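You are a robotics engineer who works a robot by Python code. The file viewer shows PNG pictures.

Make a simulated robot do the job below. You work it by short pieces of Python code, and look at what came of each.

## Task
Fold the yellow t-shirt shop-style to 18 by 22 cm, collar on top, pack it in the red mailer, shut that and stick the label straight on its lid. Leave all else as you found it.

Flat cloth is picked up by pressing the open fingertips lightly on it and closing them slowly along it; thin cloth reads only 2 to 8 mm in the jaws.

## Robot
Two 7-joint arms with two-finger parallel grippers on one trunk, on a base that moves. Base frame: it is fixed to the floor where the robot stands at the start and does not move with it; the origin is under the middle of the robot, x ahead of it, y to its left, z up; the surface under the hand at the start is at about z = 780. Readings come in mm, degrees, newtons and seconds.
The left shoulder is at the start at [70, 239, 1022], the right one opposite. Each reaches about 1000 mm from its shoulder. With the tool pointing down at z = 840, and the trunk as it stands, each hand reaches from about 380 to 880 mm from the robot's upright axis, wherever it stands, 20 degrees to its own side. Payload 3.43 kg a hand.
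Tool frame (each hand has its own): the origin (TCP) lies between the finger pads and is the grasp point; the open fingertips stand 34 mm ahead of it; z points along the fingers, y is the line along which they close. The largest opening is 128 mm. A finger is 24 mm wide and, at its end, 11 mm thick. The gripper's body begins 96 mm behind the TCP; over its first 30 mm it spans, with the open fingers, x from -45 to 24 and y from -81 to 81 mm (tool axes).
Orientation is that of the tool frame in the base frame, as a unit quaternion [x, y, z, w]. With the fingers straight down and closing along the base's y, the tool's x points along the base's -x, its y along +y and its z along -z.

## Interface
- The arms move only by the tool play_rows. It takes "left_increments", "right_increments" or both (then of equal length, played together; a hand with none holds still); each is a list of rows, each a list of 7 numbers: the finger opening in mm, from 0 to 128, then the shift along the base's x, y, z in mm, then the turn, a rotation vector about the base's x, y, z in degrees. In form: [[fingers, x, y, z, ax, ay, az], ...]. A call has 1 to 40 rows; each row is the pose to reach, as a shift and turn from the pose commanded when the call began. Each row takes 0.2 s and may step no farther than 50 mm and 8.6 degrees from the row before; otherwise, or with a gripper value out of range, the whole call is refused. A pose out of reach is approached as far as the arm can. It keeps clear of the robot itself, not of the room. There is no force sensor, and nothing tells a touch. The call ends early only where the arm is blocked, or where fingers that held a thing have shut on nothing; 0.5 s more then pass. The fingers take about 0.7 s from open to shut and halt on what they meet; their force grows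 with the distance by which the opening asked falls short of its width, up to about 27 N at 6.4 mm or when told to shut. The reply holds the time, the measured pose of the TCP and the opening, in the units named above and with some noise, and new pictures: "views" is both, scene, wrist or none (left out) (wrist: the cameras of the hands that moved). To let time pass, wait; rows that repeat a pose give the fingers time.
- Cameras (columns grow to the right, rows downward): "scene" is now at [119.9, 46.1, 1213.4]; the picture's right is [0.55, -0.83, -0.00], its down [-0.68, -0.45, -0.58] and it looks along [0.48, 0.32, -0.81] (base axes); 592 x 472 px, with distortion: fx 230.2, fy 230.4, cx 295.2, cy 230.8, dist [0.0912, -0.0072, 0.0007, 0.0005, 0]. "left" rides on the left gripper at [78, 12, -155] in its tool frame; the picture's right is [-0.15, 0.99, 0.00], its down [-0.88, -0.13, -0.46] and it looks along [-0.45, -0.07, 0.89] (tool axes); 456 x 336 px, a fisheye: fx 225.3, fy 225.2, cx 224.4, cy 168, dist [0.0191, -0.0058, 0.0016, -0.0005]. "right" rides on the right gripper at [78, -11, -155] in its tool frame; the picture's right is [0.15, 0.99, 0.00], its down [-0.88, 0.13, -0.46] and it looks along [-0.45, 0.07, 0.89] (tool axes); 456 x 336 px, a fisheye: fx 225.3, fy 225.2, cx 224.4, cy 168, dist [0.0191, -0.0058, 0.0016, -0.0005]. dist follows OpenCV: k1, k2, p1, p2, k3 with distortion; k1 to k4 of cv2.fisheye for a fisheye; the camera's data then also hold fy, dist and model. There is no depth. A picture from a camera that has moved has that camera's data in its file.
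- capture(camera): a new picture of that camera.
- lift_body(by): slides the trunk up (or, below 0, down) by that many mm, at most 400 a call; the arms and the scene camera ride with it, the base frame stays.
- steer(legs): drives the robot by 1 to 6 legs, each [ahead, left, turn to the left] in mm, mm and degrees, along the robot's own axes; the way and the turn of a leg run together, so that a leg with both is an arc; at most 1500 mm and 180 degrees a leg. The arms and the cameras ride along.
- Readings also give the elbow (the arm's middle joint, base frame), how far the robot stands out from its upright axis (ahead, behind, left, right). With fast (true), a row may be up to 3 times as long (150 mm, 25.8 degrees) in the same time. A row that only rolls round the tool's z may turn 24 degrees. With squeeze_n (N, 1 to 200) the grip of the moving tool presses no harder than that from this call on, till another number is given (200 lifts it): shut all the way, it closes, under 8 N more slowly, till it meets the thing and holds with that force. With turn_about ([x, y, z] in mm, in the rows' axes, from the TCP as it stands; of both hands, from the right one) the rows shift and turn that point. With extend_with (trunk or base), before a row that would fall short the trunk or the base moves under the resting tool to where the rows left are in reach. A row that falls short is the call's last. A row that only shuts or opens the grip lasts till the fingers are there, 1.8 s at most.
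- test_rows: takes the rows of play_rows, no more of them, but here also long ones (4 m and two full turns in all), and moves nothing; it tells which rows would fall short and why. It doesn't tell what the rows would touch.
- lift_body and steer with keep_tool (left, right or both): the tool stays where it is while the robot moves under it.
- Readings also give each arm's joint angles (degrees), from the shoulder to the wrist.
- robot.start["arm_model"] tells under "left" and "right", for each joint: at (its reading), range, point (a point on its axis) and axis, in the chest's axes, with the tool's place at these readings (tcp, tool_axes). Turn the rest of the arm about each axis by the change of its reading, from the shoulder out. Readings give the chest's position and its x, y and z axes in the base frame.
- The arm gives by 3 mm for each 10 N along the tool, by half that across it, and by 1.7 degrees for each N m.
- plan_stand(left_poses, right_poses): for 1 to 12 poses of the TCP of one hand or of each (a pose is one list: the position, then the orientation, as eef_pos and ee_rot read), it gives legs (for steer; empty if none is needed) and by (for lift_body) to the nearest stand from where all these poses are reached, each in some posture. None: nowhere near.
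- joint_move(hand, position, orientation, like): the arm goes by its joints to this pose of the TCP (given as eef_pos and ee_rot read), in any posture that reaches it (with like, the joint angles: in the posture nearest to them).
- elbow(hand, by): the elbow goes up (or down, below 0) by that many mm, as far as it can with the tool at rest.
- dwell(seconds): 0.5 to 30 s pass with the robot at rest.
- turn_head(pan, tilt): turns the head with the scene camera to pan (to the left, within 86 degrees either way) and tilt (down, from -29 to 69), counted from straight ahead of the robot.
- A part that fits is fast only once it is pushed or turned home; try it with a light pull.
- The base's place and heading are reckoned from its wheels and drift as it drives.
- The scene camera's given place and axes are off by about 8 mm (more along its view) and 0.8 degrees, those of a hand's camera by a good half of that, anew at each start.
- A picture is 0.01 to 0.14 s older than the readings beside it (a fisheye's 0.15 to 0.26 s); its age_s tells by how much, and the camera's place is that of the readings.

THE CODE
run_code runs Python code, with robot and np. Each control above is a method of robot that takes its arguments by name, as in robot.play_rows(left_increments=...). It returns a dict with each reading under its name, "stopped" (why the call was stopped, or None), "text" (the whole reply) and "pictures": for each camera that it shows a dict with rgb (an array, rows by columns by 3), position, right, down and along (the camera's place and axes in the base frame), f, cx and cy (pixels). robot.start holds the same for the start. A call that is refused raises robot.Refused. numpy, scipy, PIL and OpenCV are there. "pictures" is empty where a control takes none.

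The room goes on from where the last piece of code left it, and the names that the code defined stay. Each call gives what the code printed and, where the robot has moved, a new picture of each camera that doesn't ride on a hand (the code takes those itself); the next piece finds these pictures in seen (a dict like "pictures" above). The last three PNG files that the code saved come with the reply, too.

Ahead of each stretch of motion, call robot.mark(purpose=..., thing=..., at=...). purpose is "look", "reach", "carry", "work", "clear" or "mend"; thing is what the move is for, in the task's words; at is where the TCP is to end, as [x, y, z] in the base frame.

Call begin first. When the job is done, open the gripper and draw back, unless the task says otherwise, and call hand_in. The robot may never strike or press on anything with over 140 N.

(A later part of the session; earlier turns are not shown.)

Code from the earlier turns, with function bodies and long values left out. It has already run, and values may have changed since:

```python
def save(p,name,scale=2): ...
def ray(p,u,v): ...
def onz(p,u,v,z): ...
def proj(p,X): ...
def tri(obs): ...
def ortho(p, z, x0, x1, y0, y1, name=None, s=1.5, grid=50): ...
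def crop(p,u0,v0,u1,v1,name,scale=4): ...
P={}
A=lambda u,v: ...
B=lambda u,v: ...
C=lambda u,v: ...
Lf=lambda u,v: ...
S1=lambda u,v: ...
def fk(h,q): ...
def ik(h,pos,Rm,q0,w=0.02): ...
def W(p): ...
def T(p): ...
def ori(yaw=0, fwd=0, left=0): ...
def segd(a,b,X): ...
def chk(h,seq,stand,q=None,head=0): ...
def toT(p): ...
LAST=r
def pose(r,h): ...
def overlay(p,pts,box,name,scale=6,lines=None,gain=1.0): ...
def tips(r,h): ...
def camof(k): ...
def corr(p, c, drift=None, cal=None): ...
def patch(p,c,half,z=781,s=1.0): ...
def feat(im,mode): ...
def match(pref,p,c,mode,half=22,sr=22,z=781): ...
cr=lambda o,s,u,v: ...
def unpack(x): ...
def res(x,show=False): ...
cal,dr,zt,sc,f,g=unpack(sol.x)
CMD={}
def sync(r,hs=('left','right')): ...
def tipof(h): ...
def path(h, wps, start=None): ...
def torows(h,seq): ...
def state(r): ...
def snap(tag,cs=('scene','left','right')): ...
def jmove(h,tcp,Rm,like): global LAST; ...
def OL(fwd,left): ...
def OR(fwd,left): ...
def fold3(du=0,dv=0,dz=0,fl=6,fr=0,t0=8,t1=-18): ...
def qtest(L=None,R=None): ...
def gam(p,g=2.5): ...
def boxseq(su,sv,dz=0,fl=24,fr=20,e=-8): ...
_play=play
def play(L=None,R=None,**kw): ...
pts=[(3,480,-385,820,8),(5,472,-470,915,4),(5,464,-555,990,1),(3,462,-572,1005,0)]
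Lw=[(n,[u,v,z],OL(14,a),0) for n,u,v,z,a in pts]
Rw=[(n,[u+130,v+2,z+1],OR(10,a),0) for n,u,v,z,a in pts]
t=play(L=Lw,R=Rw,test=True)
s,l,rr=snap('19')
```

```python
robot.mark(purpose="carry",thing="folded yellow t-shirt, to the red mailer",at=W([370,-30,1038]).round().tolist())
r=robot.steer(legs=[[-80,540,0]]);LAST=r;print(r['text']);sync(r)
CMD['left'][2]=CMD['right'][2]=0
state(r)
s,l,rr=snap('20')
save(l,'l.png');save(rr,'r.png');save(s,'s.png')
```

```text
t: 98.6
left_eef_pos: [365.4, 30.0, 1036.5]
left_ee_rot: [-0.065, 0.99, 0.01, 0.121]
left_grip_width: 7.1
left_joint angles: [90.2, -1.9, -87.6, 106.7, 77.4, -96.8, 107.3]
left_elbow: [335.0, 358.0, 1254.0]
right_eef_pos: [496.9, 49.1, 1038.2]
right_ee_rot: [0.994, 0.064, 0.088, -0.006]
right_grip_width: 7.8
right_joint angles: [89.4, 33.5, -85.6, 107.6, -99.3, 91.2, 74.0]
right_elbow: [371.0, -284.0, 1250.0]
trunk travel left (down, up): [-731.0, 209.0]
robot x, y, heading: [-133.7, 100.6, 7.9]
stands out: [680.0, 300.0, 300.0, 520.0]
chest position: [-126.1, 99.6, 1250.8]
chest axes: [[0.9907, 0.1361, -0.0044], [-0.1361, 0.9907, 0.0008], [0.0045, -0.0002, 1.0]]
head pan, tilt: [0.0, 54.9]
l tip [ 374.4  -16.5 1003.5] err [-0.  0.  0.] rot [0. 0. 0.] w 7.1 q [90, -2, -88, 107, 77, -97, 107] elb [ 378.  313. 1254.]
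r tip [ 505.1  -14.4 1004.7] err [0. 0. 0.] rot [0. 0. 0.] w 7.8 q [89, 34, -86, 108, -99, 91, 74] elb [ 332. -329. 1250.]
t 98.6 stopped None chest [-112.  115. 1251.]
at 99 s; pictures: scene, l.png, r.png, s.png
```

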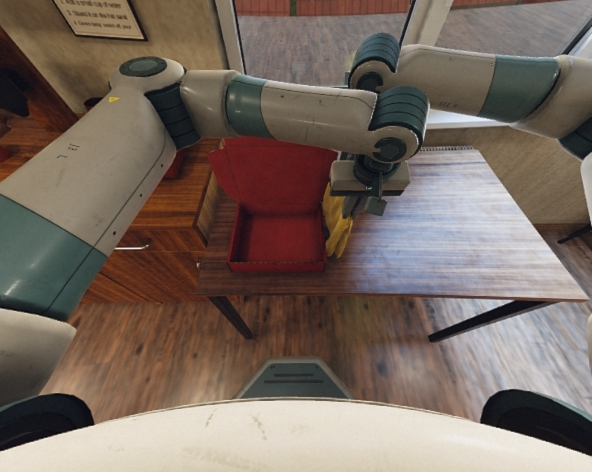

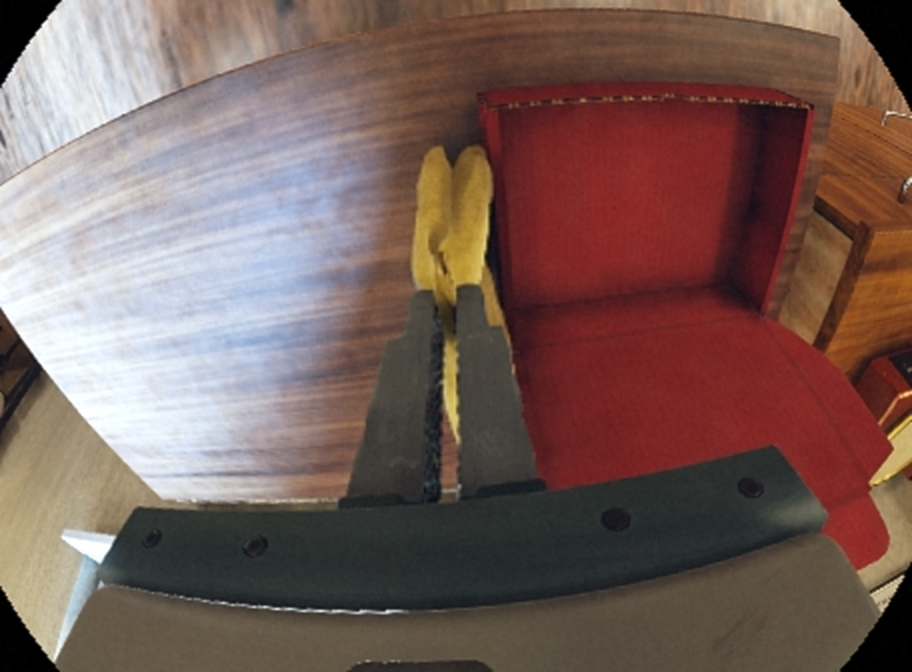

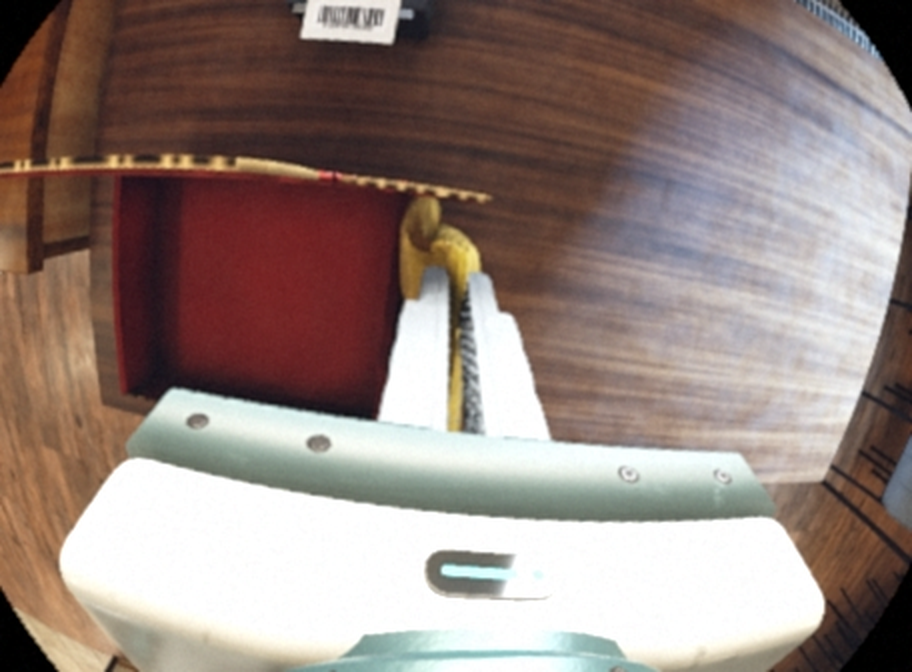

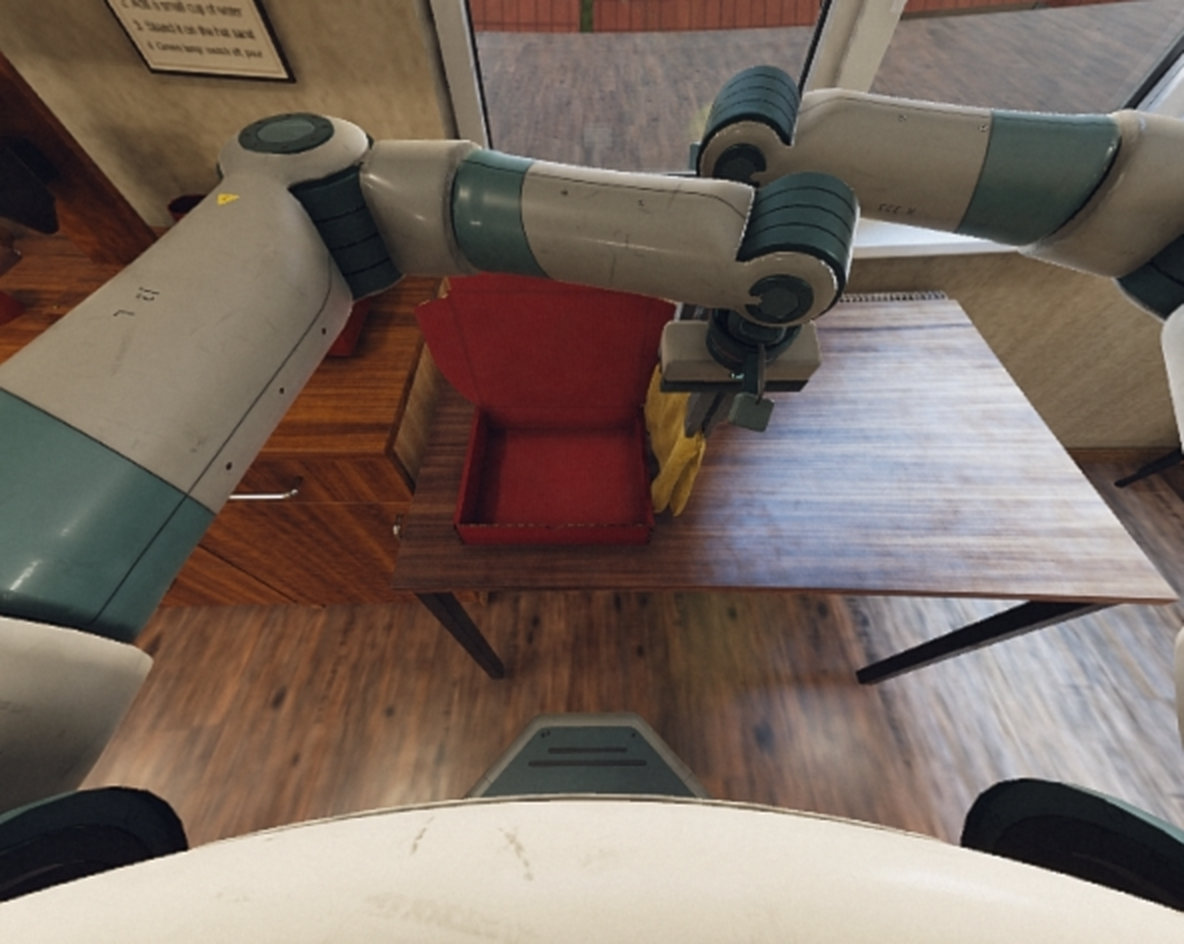

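```python
a=ortho(gam(l,.7),841,290,600,-70,350,'o1.png',s=2.6,grid=20)
a=ortho(gam(s,.7),841,290,600,-70,350,'o2.png',s=2.6,grid=20)
a=ortho(gam(rr,.7),841,290,600,-70,350,'o3.png',s=2.6,grid=20)
print(tri([(l,479/2,108/2),(s,654/2,527/2)]),tri([(l,813/2,106/2),(s,455/2,524/2)]),tri([(l,838/2,37/2),(s,391/2,586/2)]))
print('packet bottom near',tri([(l,438/2,147/2),(s,678/2,515/2)]),tri([(l,476/2,147/2),(s,658/2,510/2)]))
```

```text
(array([329. ,  17. , 822.2]), [0.4, 0.4]) (array([323.6, 306.2, 842.5]), [0.5, 0.5]) (array([259.2, 403.9, 771.4]), [0.1, 0.1])
packet bottom near (array([355.5, -20. , 814.4]), [3.5, 3.5]) (array([357.6,  10. , 824.4]), [1.9, 1.9])
at 99 s; pictures: o1.png, o2.png, o3.png
```

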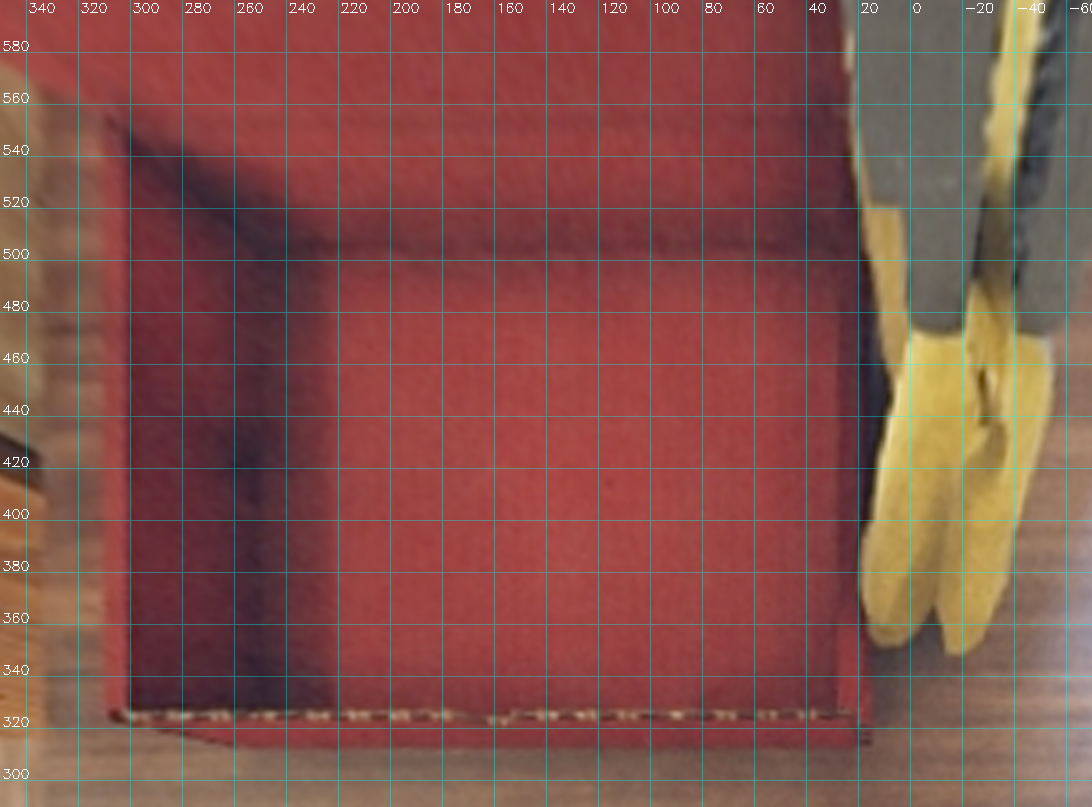

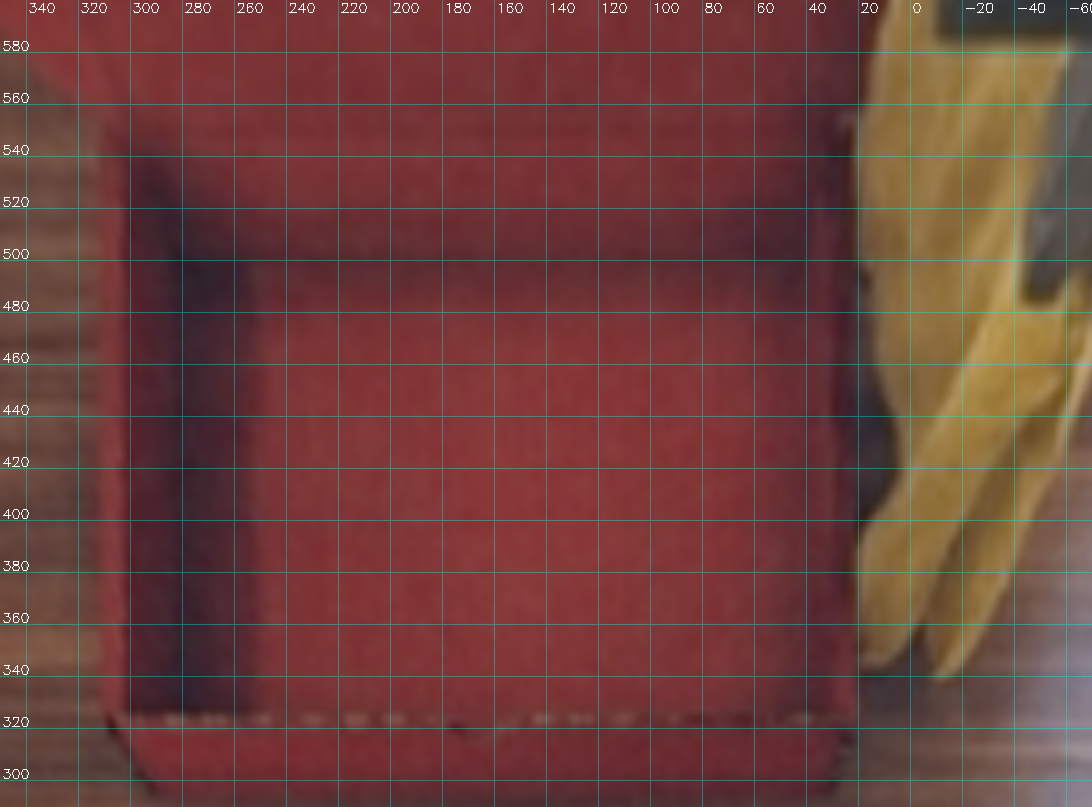

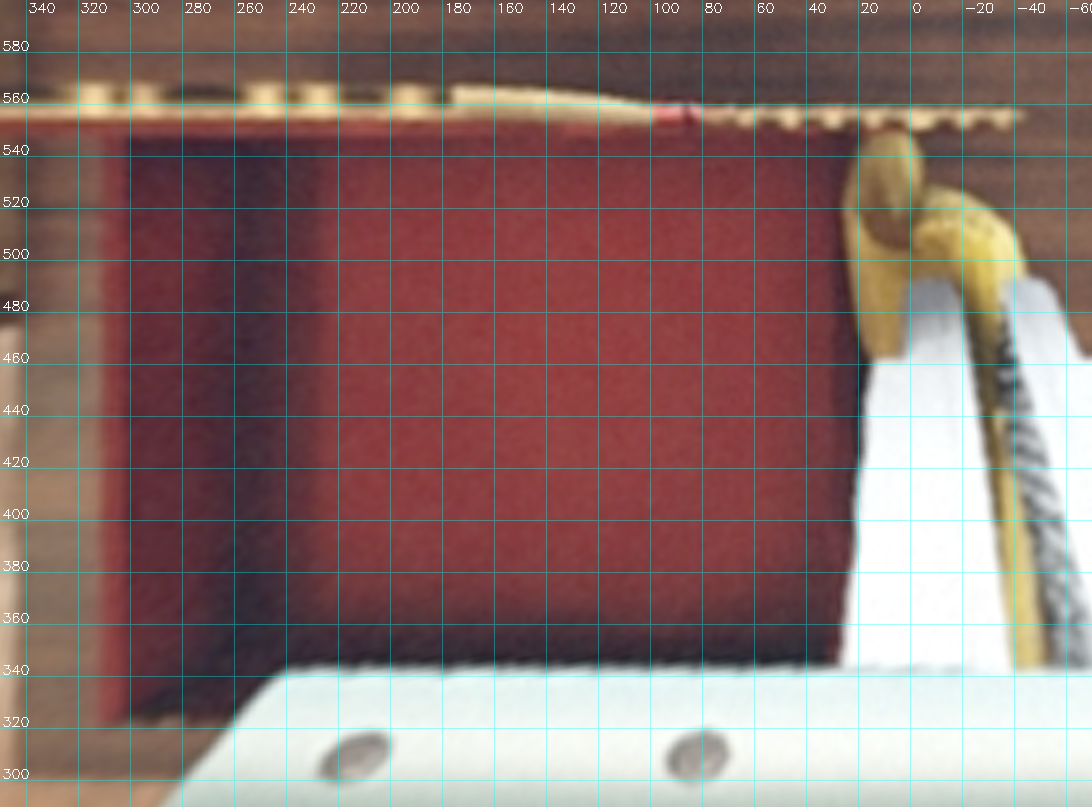

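```python
robot.mark(purpose="carry",thing="folded yellow t-shirt, into the red mailer",at=W([361,258,831]).round().tolist())
pts=[(4,45,1003,-2,17,13),(3,88,972,-5,21,17),(3,130,915,-8,25,21),(4,182,852,-10,25,21),(4,226,813,-12,25,21),(3,250,804,-12,25,21)]
Lw=[(n,[374.5,v,z],OL(fl,a),0) for n,v,z,a,fl,fr in pts]
Rw=[(n,[505,v+1,z+1],OR(fr,a),0) for n,v,z,a,fl,fr in pts]
t=play(L=Lw,R=Rw,test=True)
if 'every row' in t['text']:
    play(L=Lw,R=Rw)
s,l,rr=snap('21')
save(l,'l.png');save(rr,'r.png');crop(s,180,130,380,300,'s.png',5)
```

```text
left max step 25.6 mm 1.7 deg 21 rows
right max step 25.5 mm 1.7 deg 21 rows
every row is in reach
l tip [374.5 250.3 803.6] err [-0.   0.3 -0.4] rot [0.  0.1 0.1] w 7.1 q [70, 43, -107, 133, 30, -72, 105] elb [ 259.  628. 1126.]
r tip [505.  251.  804.6] err [-0.   0.  -0.4] rot [0.2 0.1 0.1] w 7.8 q [75, -9, -102, 75, -124, 88, 88] elb [ 356.  -24. 1136.]
t 104.4 stopped None chest [-113.  118. 1250.]
at 105 s; pictures: scene, l.png, r.png, s.png
```

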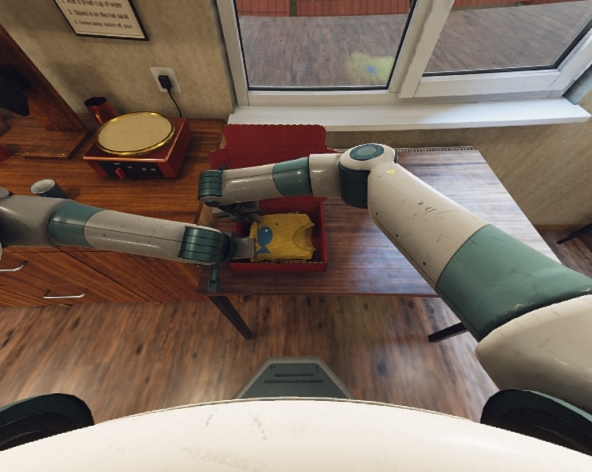

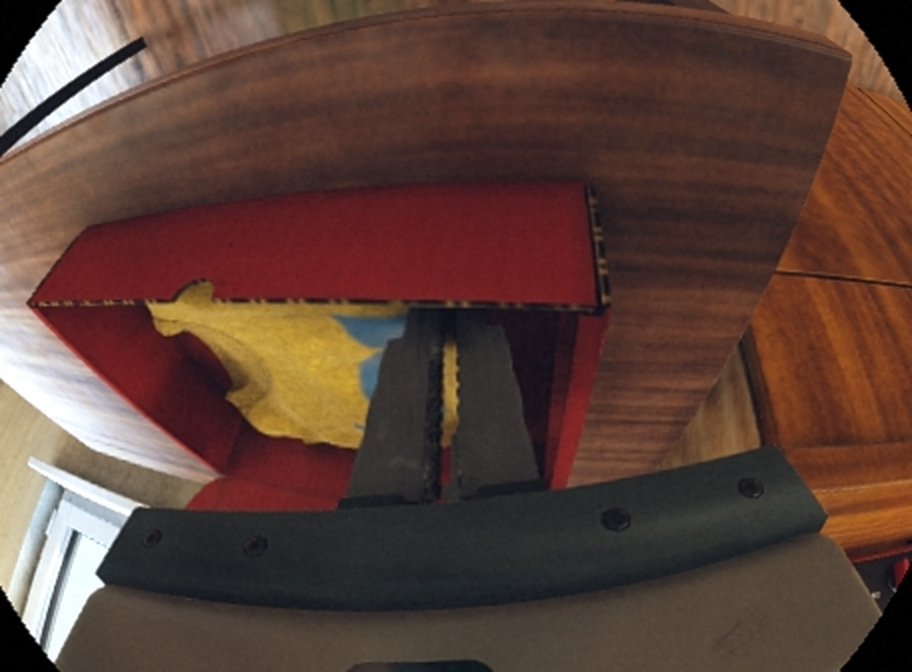

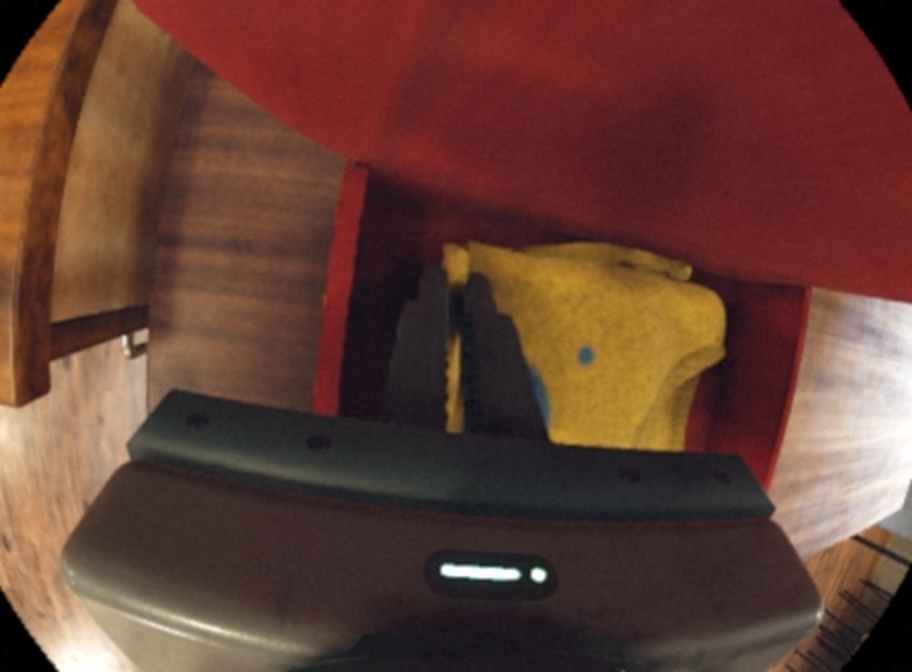

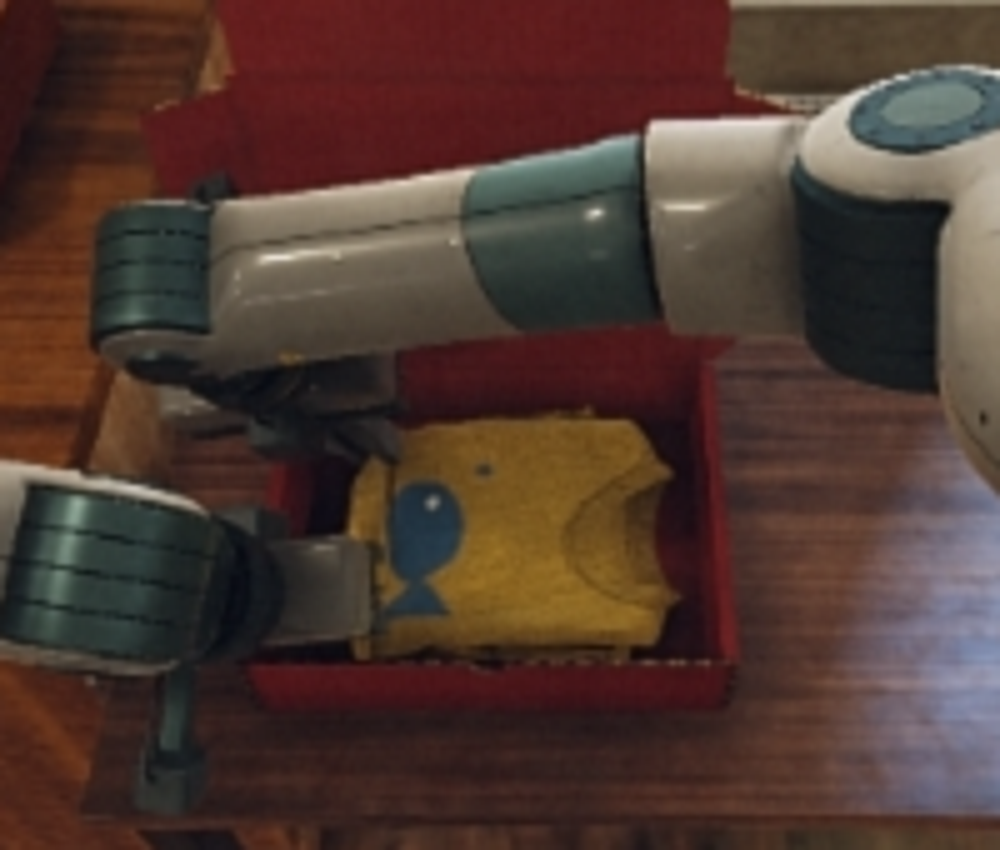

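```python
S=lambda u,v:(s,180+u/5-.4,130+v/5-.4)
print('neck far',tri([S(673,473),(rr,724/2,356/2),(l,226/2,399/2)]))
print('neck near',tri([S(681,599),(l,157/2,333/2)]))
print('dot',tri([S(484,469),(rr,586/2,356/2)]))
ortho(gam(s,.7),800,300,580,0,330,'o1.png',s=3,grid=20)
ortho(gam(rr,.7),800,300,580,0,330,'o2.png',s=3,grid=20)
```

```text
neck far (array([491.6,  49.5, 797.7]), [1.4, 1.5, 1.8])
neck near (array([393.8,  49.9, 802.6]), [5.9, 5.9])
dot (array([483.1, 178.3, 811.6]), [0.2, 0.2])
at 105 s; pictures: o1.png, o2.png
```

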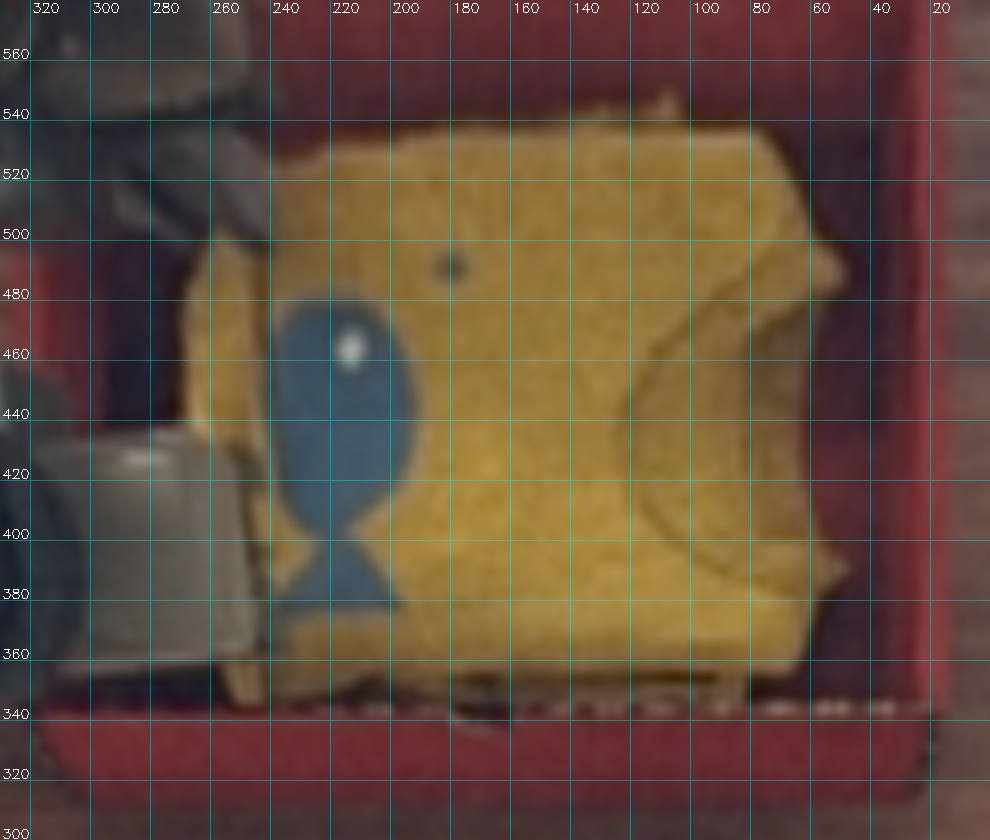

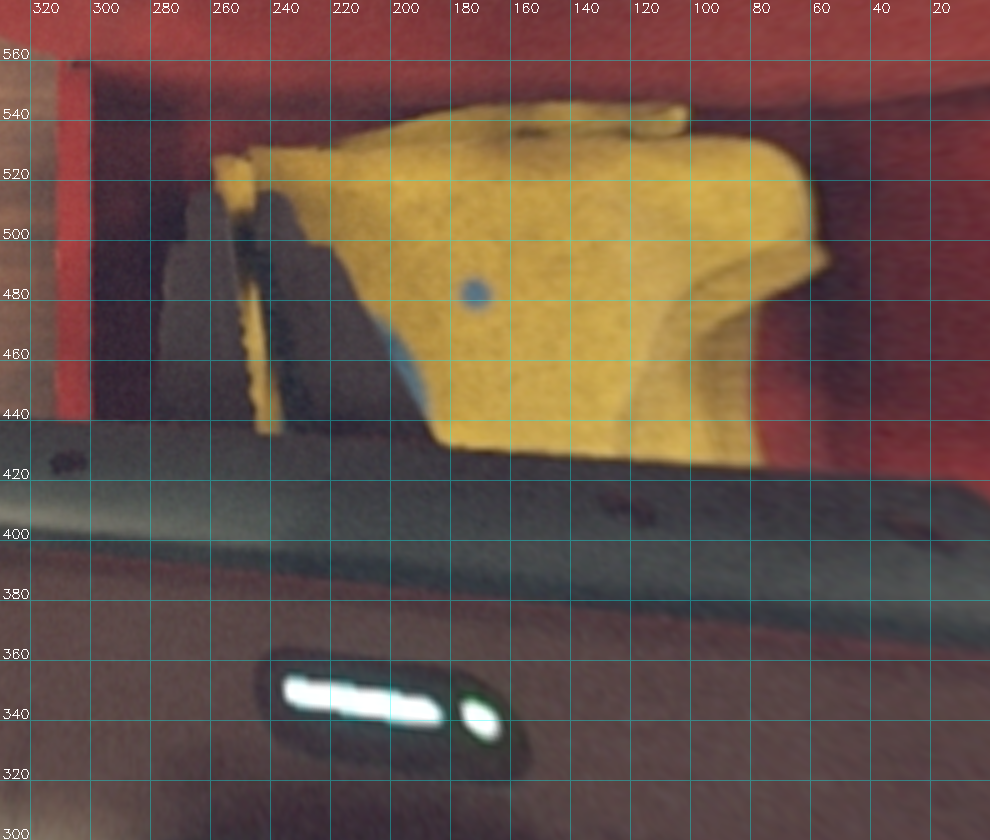

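```python
robot.mark(purpose="clear",thing="folded yellow t-shirt",at=W([350,240,950]).round().tolist())
Lw=[(1,None,None,22),(4,[360,258,850],None,24),(6,[345,290,930],OL(12,-6),30)]
Rw=[(1,None,None,22),(4,[492,259,851],None,24),(6,[470,180,950],OR(22,0),30)]
t=play(L=Lw,R=Rw,test=True)
if 'every row' in t['text']:
    play(L=Lw,R=Rw)
s,l,rr=snap('22')
save(l,'l.png');ortho(gam(s,.7),800,300,580,0,330,'o1.png',s=3,grid=20)
ortho(gam(rr,.7),795,300,580,0,330,'o2.png',s=3,grid=20)
```

```text
left max step 16.0 mm 2.4 deg 11 rows
right max step 29.7 mm 2.0 deg 11 rows
every row is in reach
l tip [345.4 289.8 929.9] err [ 0.4 -0.2 -0.1] rot [-0.1  0.2  0.1] w 31.0 q [90, 47, -101, 139, 68, -77, 95] elb [ 263.  651. 1243.]
r tip [470.1 179.6 950. ] err [ 0.1 -0.4  0. ] rot [-0.3 -0.3  0.1] w 28.8 q [84, 10, -91, 108, -119, 94, 97] elb [ 380. -159. 1205.]
t 107.9 stopped None chest [-113.  117. 1252.]
at 108 s; pictures: scene, l.png, o1.png, o2.png
```

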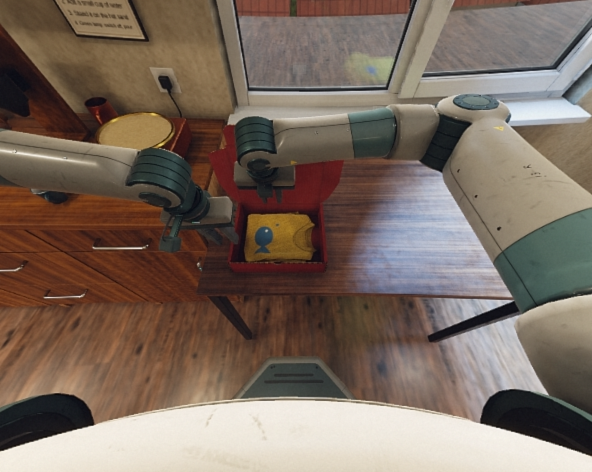

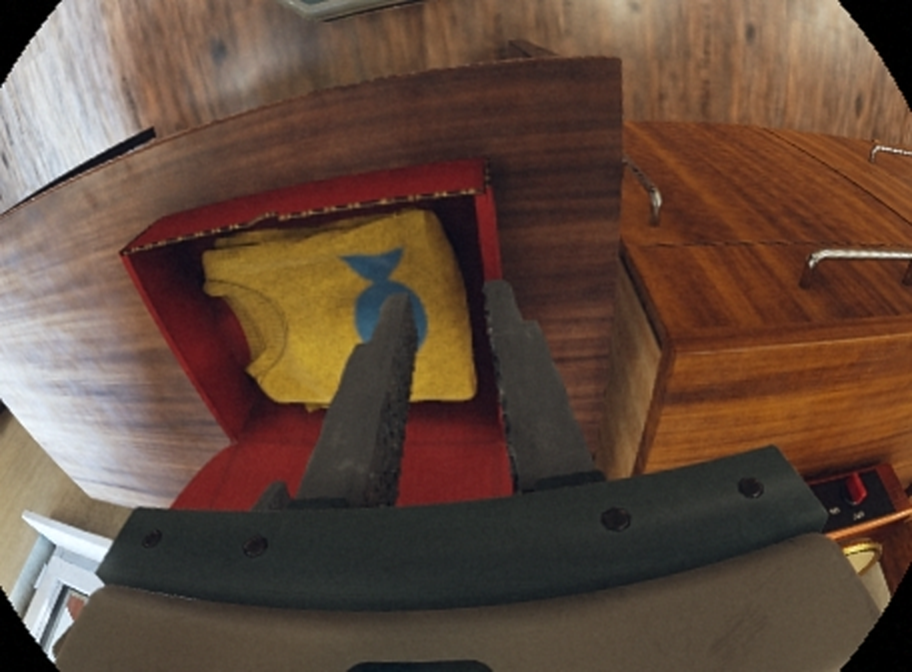

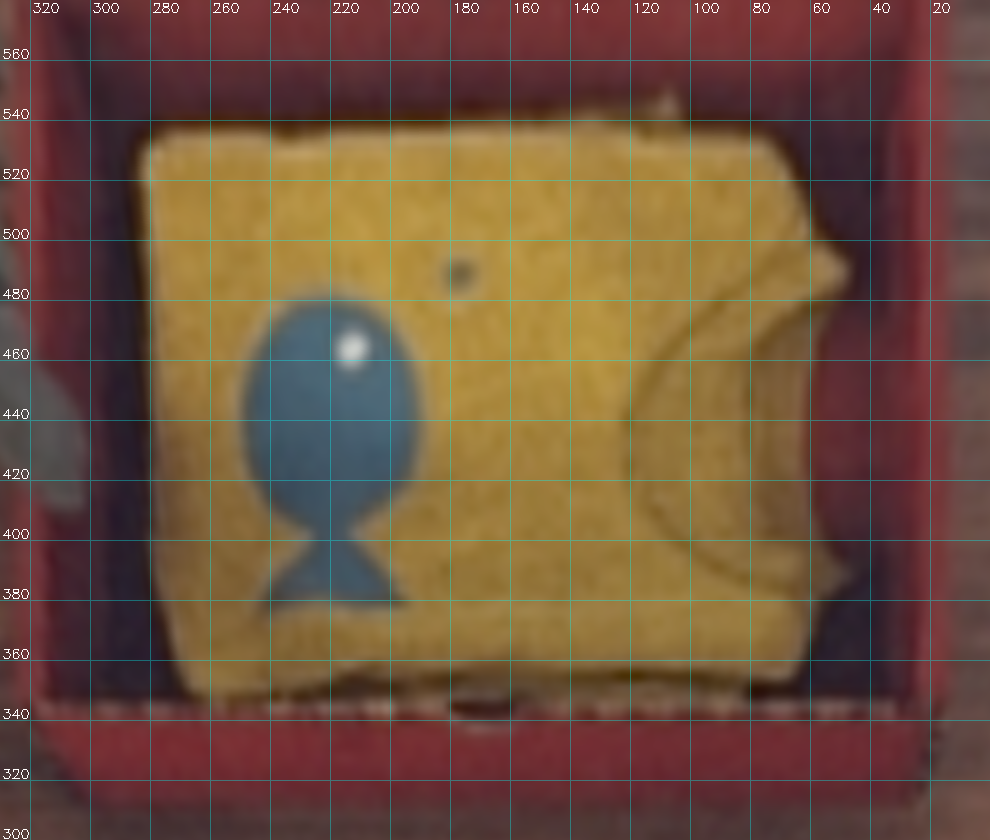

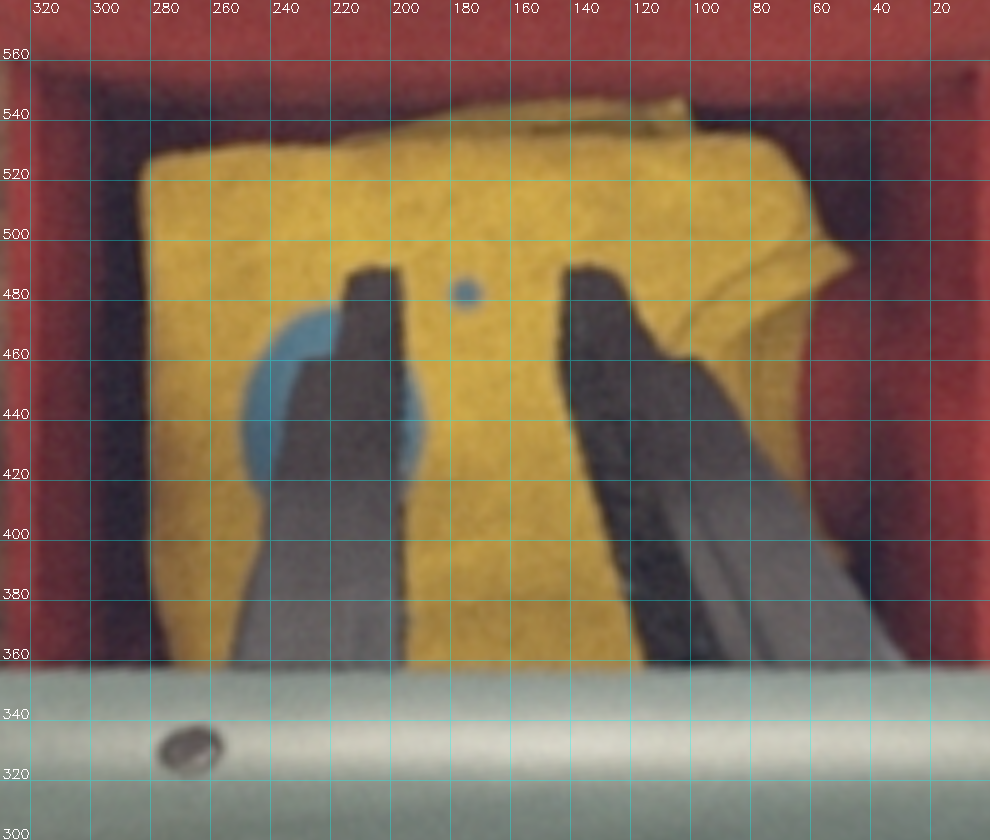

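```python
crop(gam(l,.7),50,70,260,230,'l.png',6)
ortho(gam(l,.7),790,300,580,0,330,'o1.png',s=3,grid=20)
crop(gam(rr,.7),120,50,360,230,'r.png',5)
print(l['position'],rr['position'])
```

```text
[ 231.69420175  318.82410069 1087.68310868] [ 467.38791625  195.70775896 1161.21098014]
at 108 s; pictures: l.png, o1.png, r.png
```

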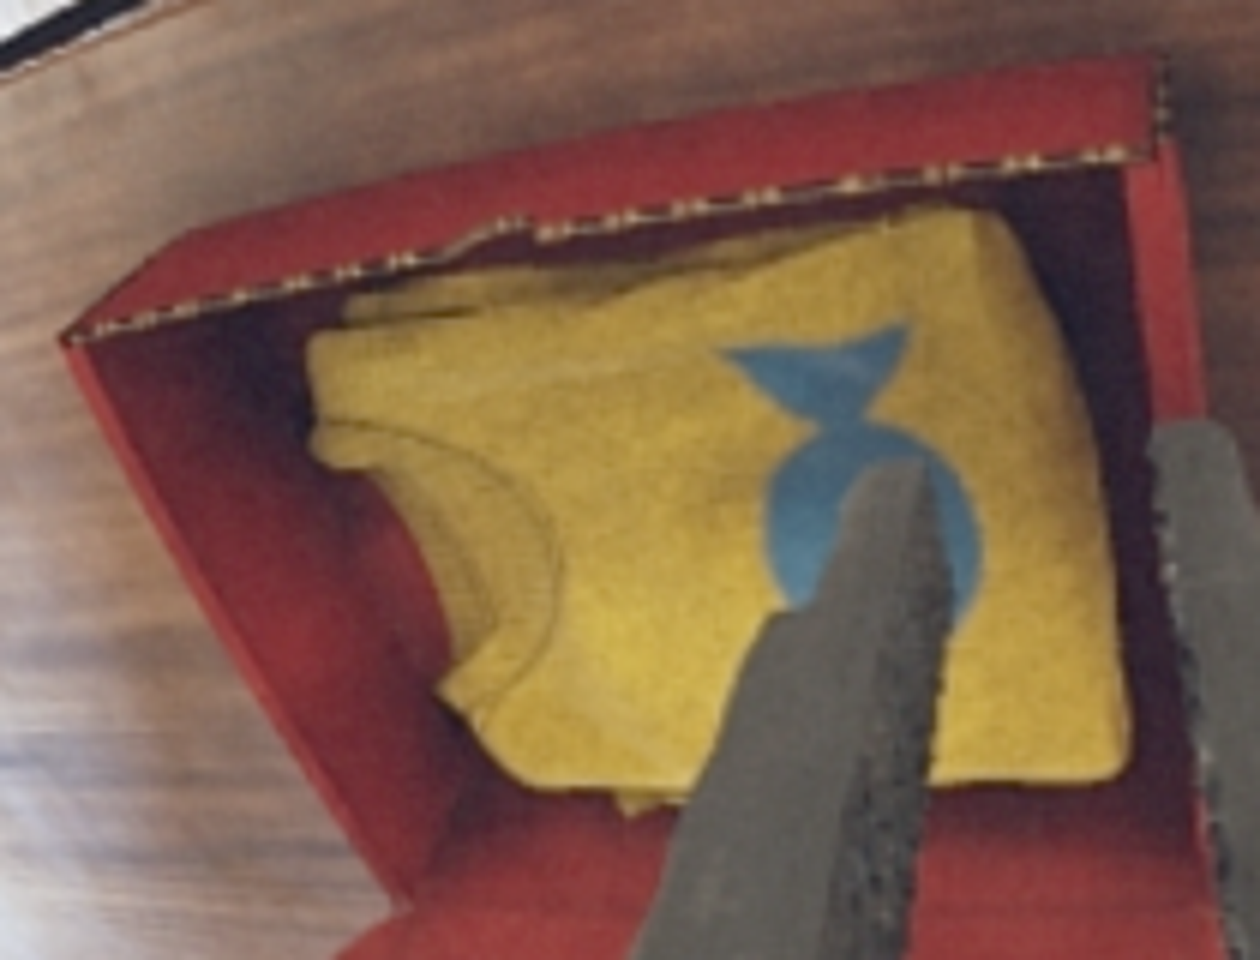

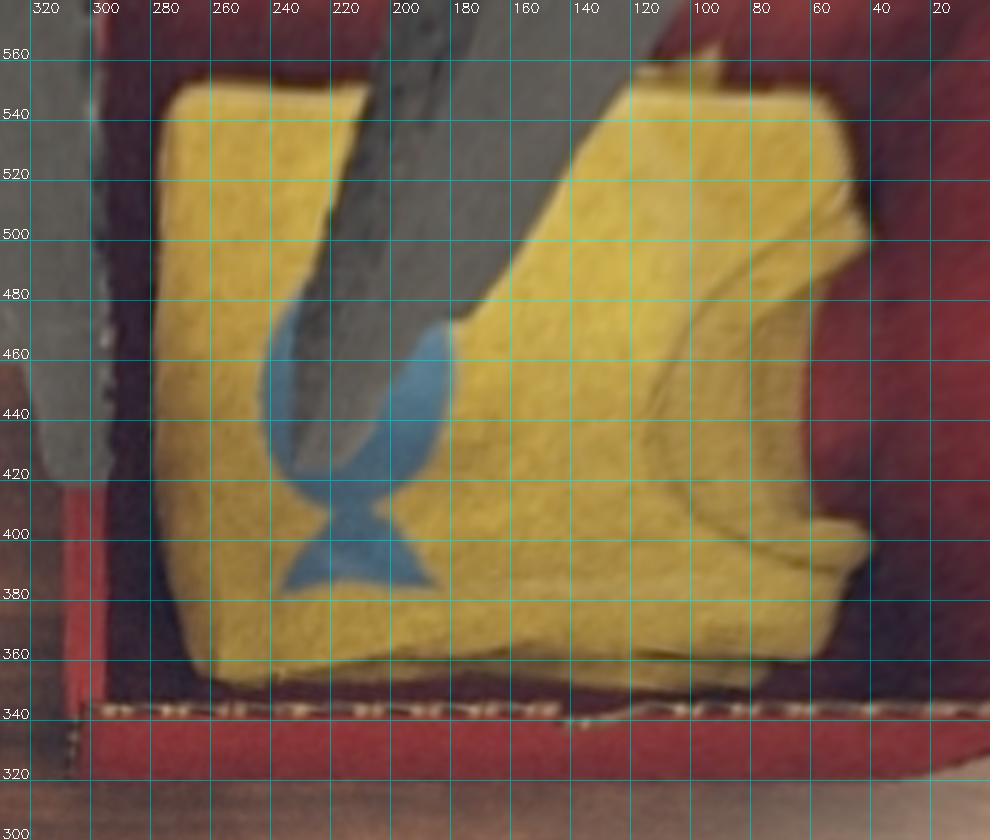

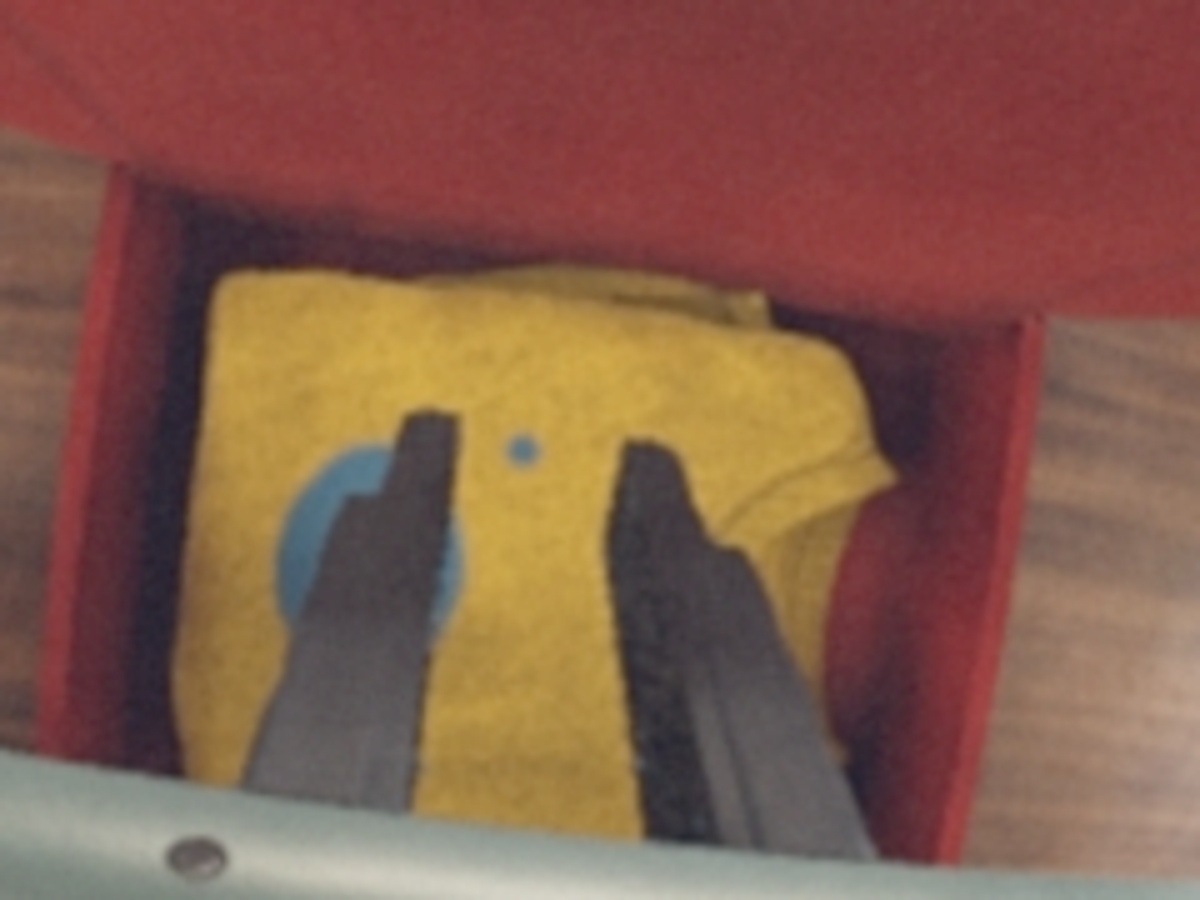

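```python
def orthoU(p,u,v0,v1,z0,z1,name,s=2.5,grid=20):
    q=dict(p);M=np.array([[0,0,1],[0,1,0],[-1,0,0.]])
    for k in('position','right','down','along'): q[k]=M@p[k]
    return ortho(q,-u,z0,z1,v0,v1,name,s,grid)
s20=corr(P['scene20'],'scene');l20=corr(P['left20'],'left');r20=corr(P['right20'],'right');s21=corr(P['scene21'],'scene');r21=corr(P['right21'],'right')
print('L wing top corner',tri([(s20,416/2,308/2),(l20,895/2,451/2)]))
print('R wing top corner',tri([(r20,491/2,199/2),(s21,180+790/5,130+112/5)]))
print('lid top right',tri([(r20,326/2,176/2),(s21,180+733/5,130+78/5)]))
orthoU(gam(corr(P['scene0'],'scene',dr),.7),553,-50,380,800,1150,'o1.png')
orthoU(gam(s21,.7),551,-50,380,800,1150,'o2.png')
orthoU(gam(l20,.7),551,-50,380,800,1150,'o3.png')
```

```text
L wing top corner (array([ 541.7,  342.6, 1046.4]), [2.3, 2.3])
R wing top corner (array([ 551.7,  -10.7, 1043.6]), [9.5, 9.5])
lid top right (array([ 550. ,   34.2, 1066.5]), [1.8, 1.8])
at 108 s; pictures: o1.png, o2.png, o3.png
```

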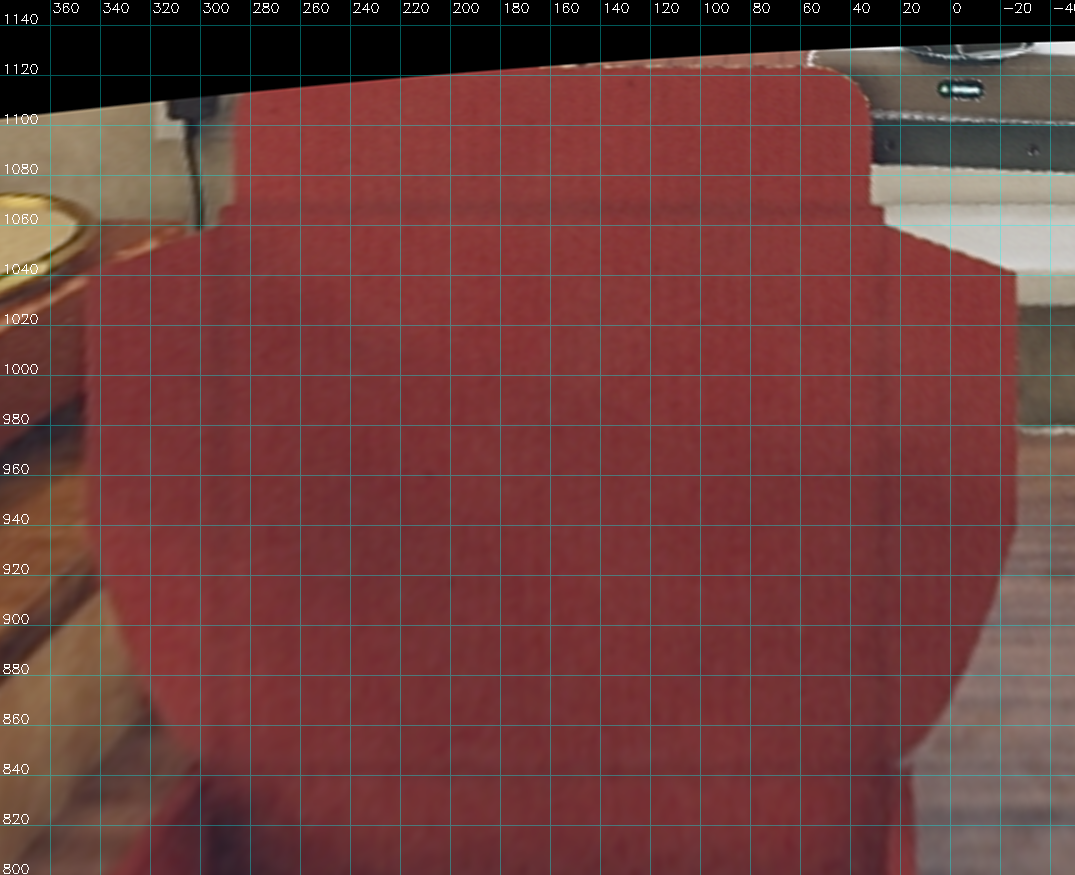

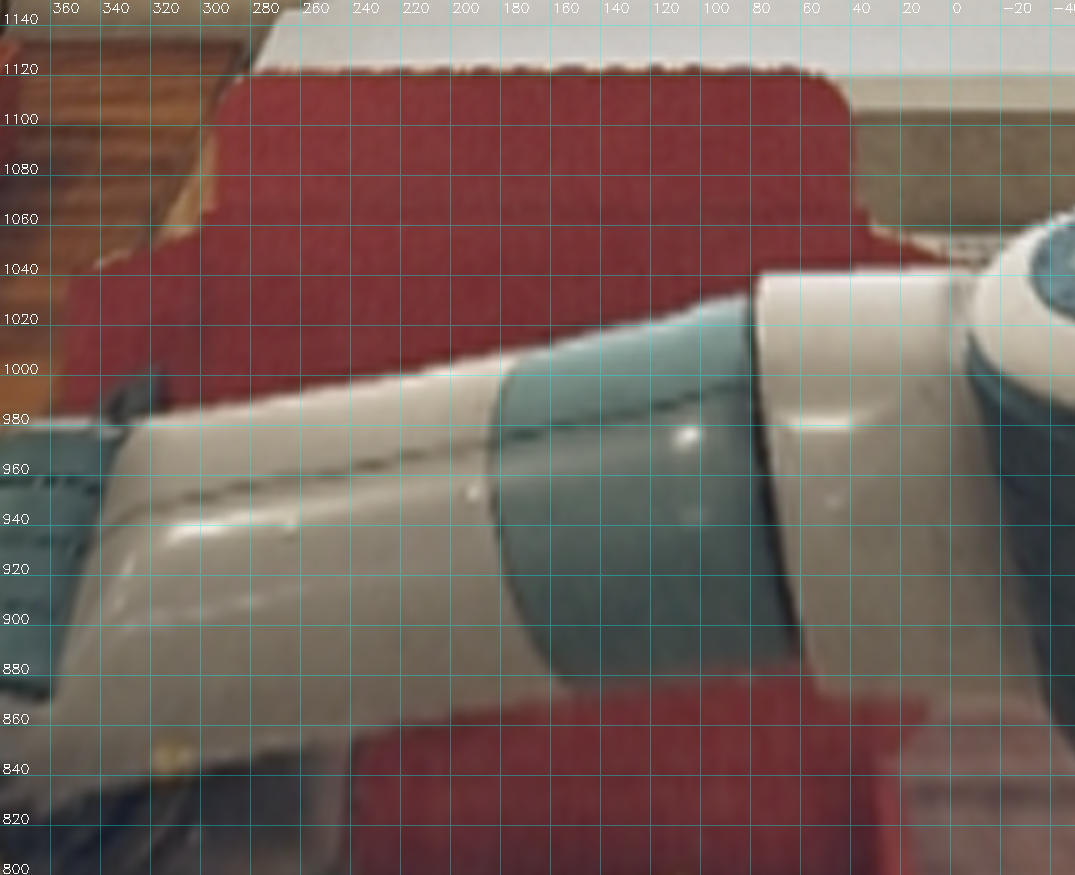

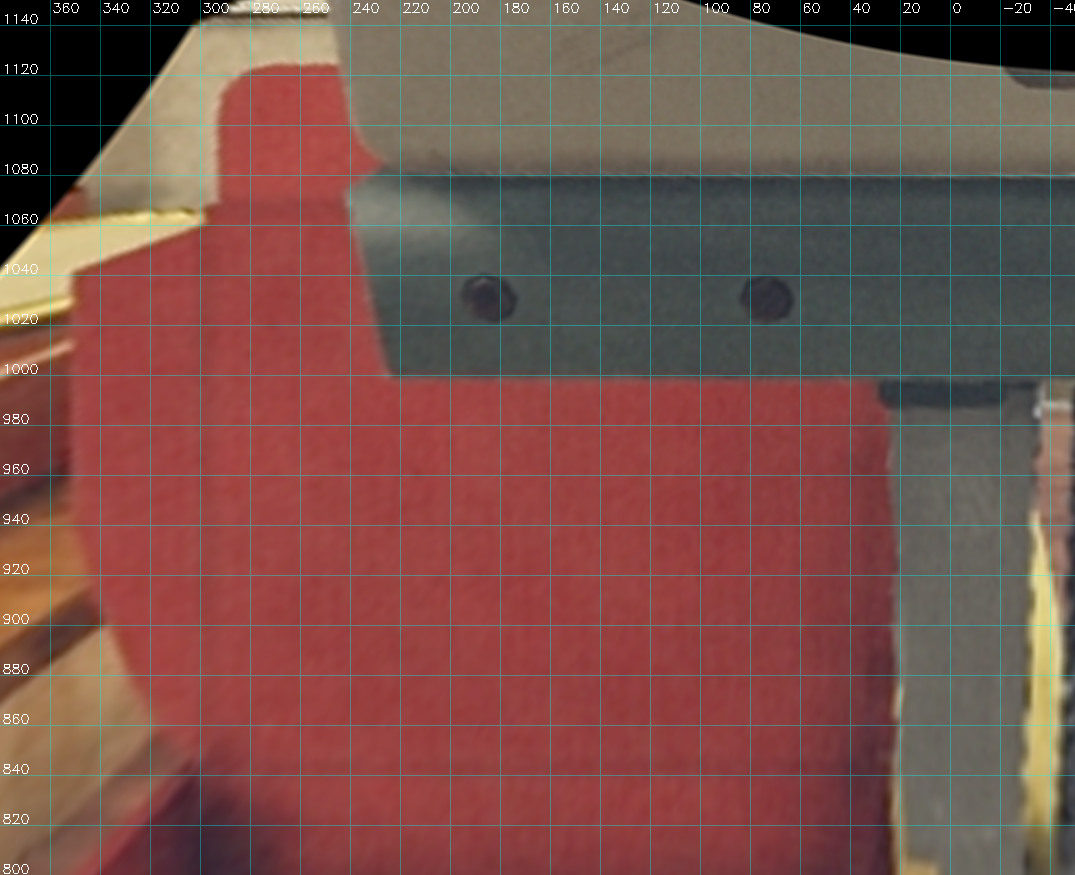

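```python
robot.mark(purpose="reach",thing="folded yellow t-shirt, its front edge (right hand: the mailer's right wing)",at=W([344,175,821]).round().tolist())
Rw=[(6,[480,50,1040],ori(-140,12),30),(7,[552,-3,1072],ori(-90,0),30)]
Lw=[(3,[346,272,925],OL(7,-4),60),(6,[351,178,880],OL(-7,0),128),(4,[348.5,175.5,850],OL(-8,0),128)]
t=play(L=Lw,R=Rw,test=True)
if 'every row' in t['text']:
    play(L=Lw,R=Rw)
s,l,rr=snap('23')
save(gam(l,.7),'l.png');save(rr,'r.png');ortho(gam(l,.7),795,300,580,0,330,'o1.png',s=3,grid=20)
```

```text
left max step 23.2 mm 2.4 deg 13 rows
right max step 34.2 mm 7.3 deg 13 rows
every row is in reach
l tip [349.1 175.2 849.7] err [ 0.6 -0.3 -0.3] rot [ 0.  -0.3 -0.2] w 128.0 q [83, 24, -102, 113, 85, -79, 88] elb [ 349.  504. 1194.]
r tip [ 551.8   -3.4 1072. ] err [-0.2 -0.4  0. ] rot [0.1 0.2 0.2] w 28.8 q [96, 26, -85, 85, -86, 98, -30] elb [ 353. -276. 1294.]
t 112.0 stopped None chest [-112.  116. 1251.]
at 112 s; pictures: scene, l.png, r.png, o1.png
```

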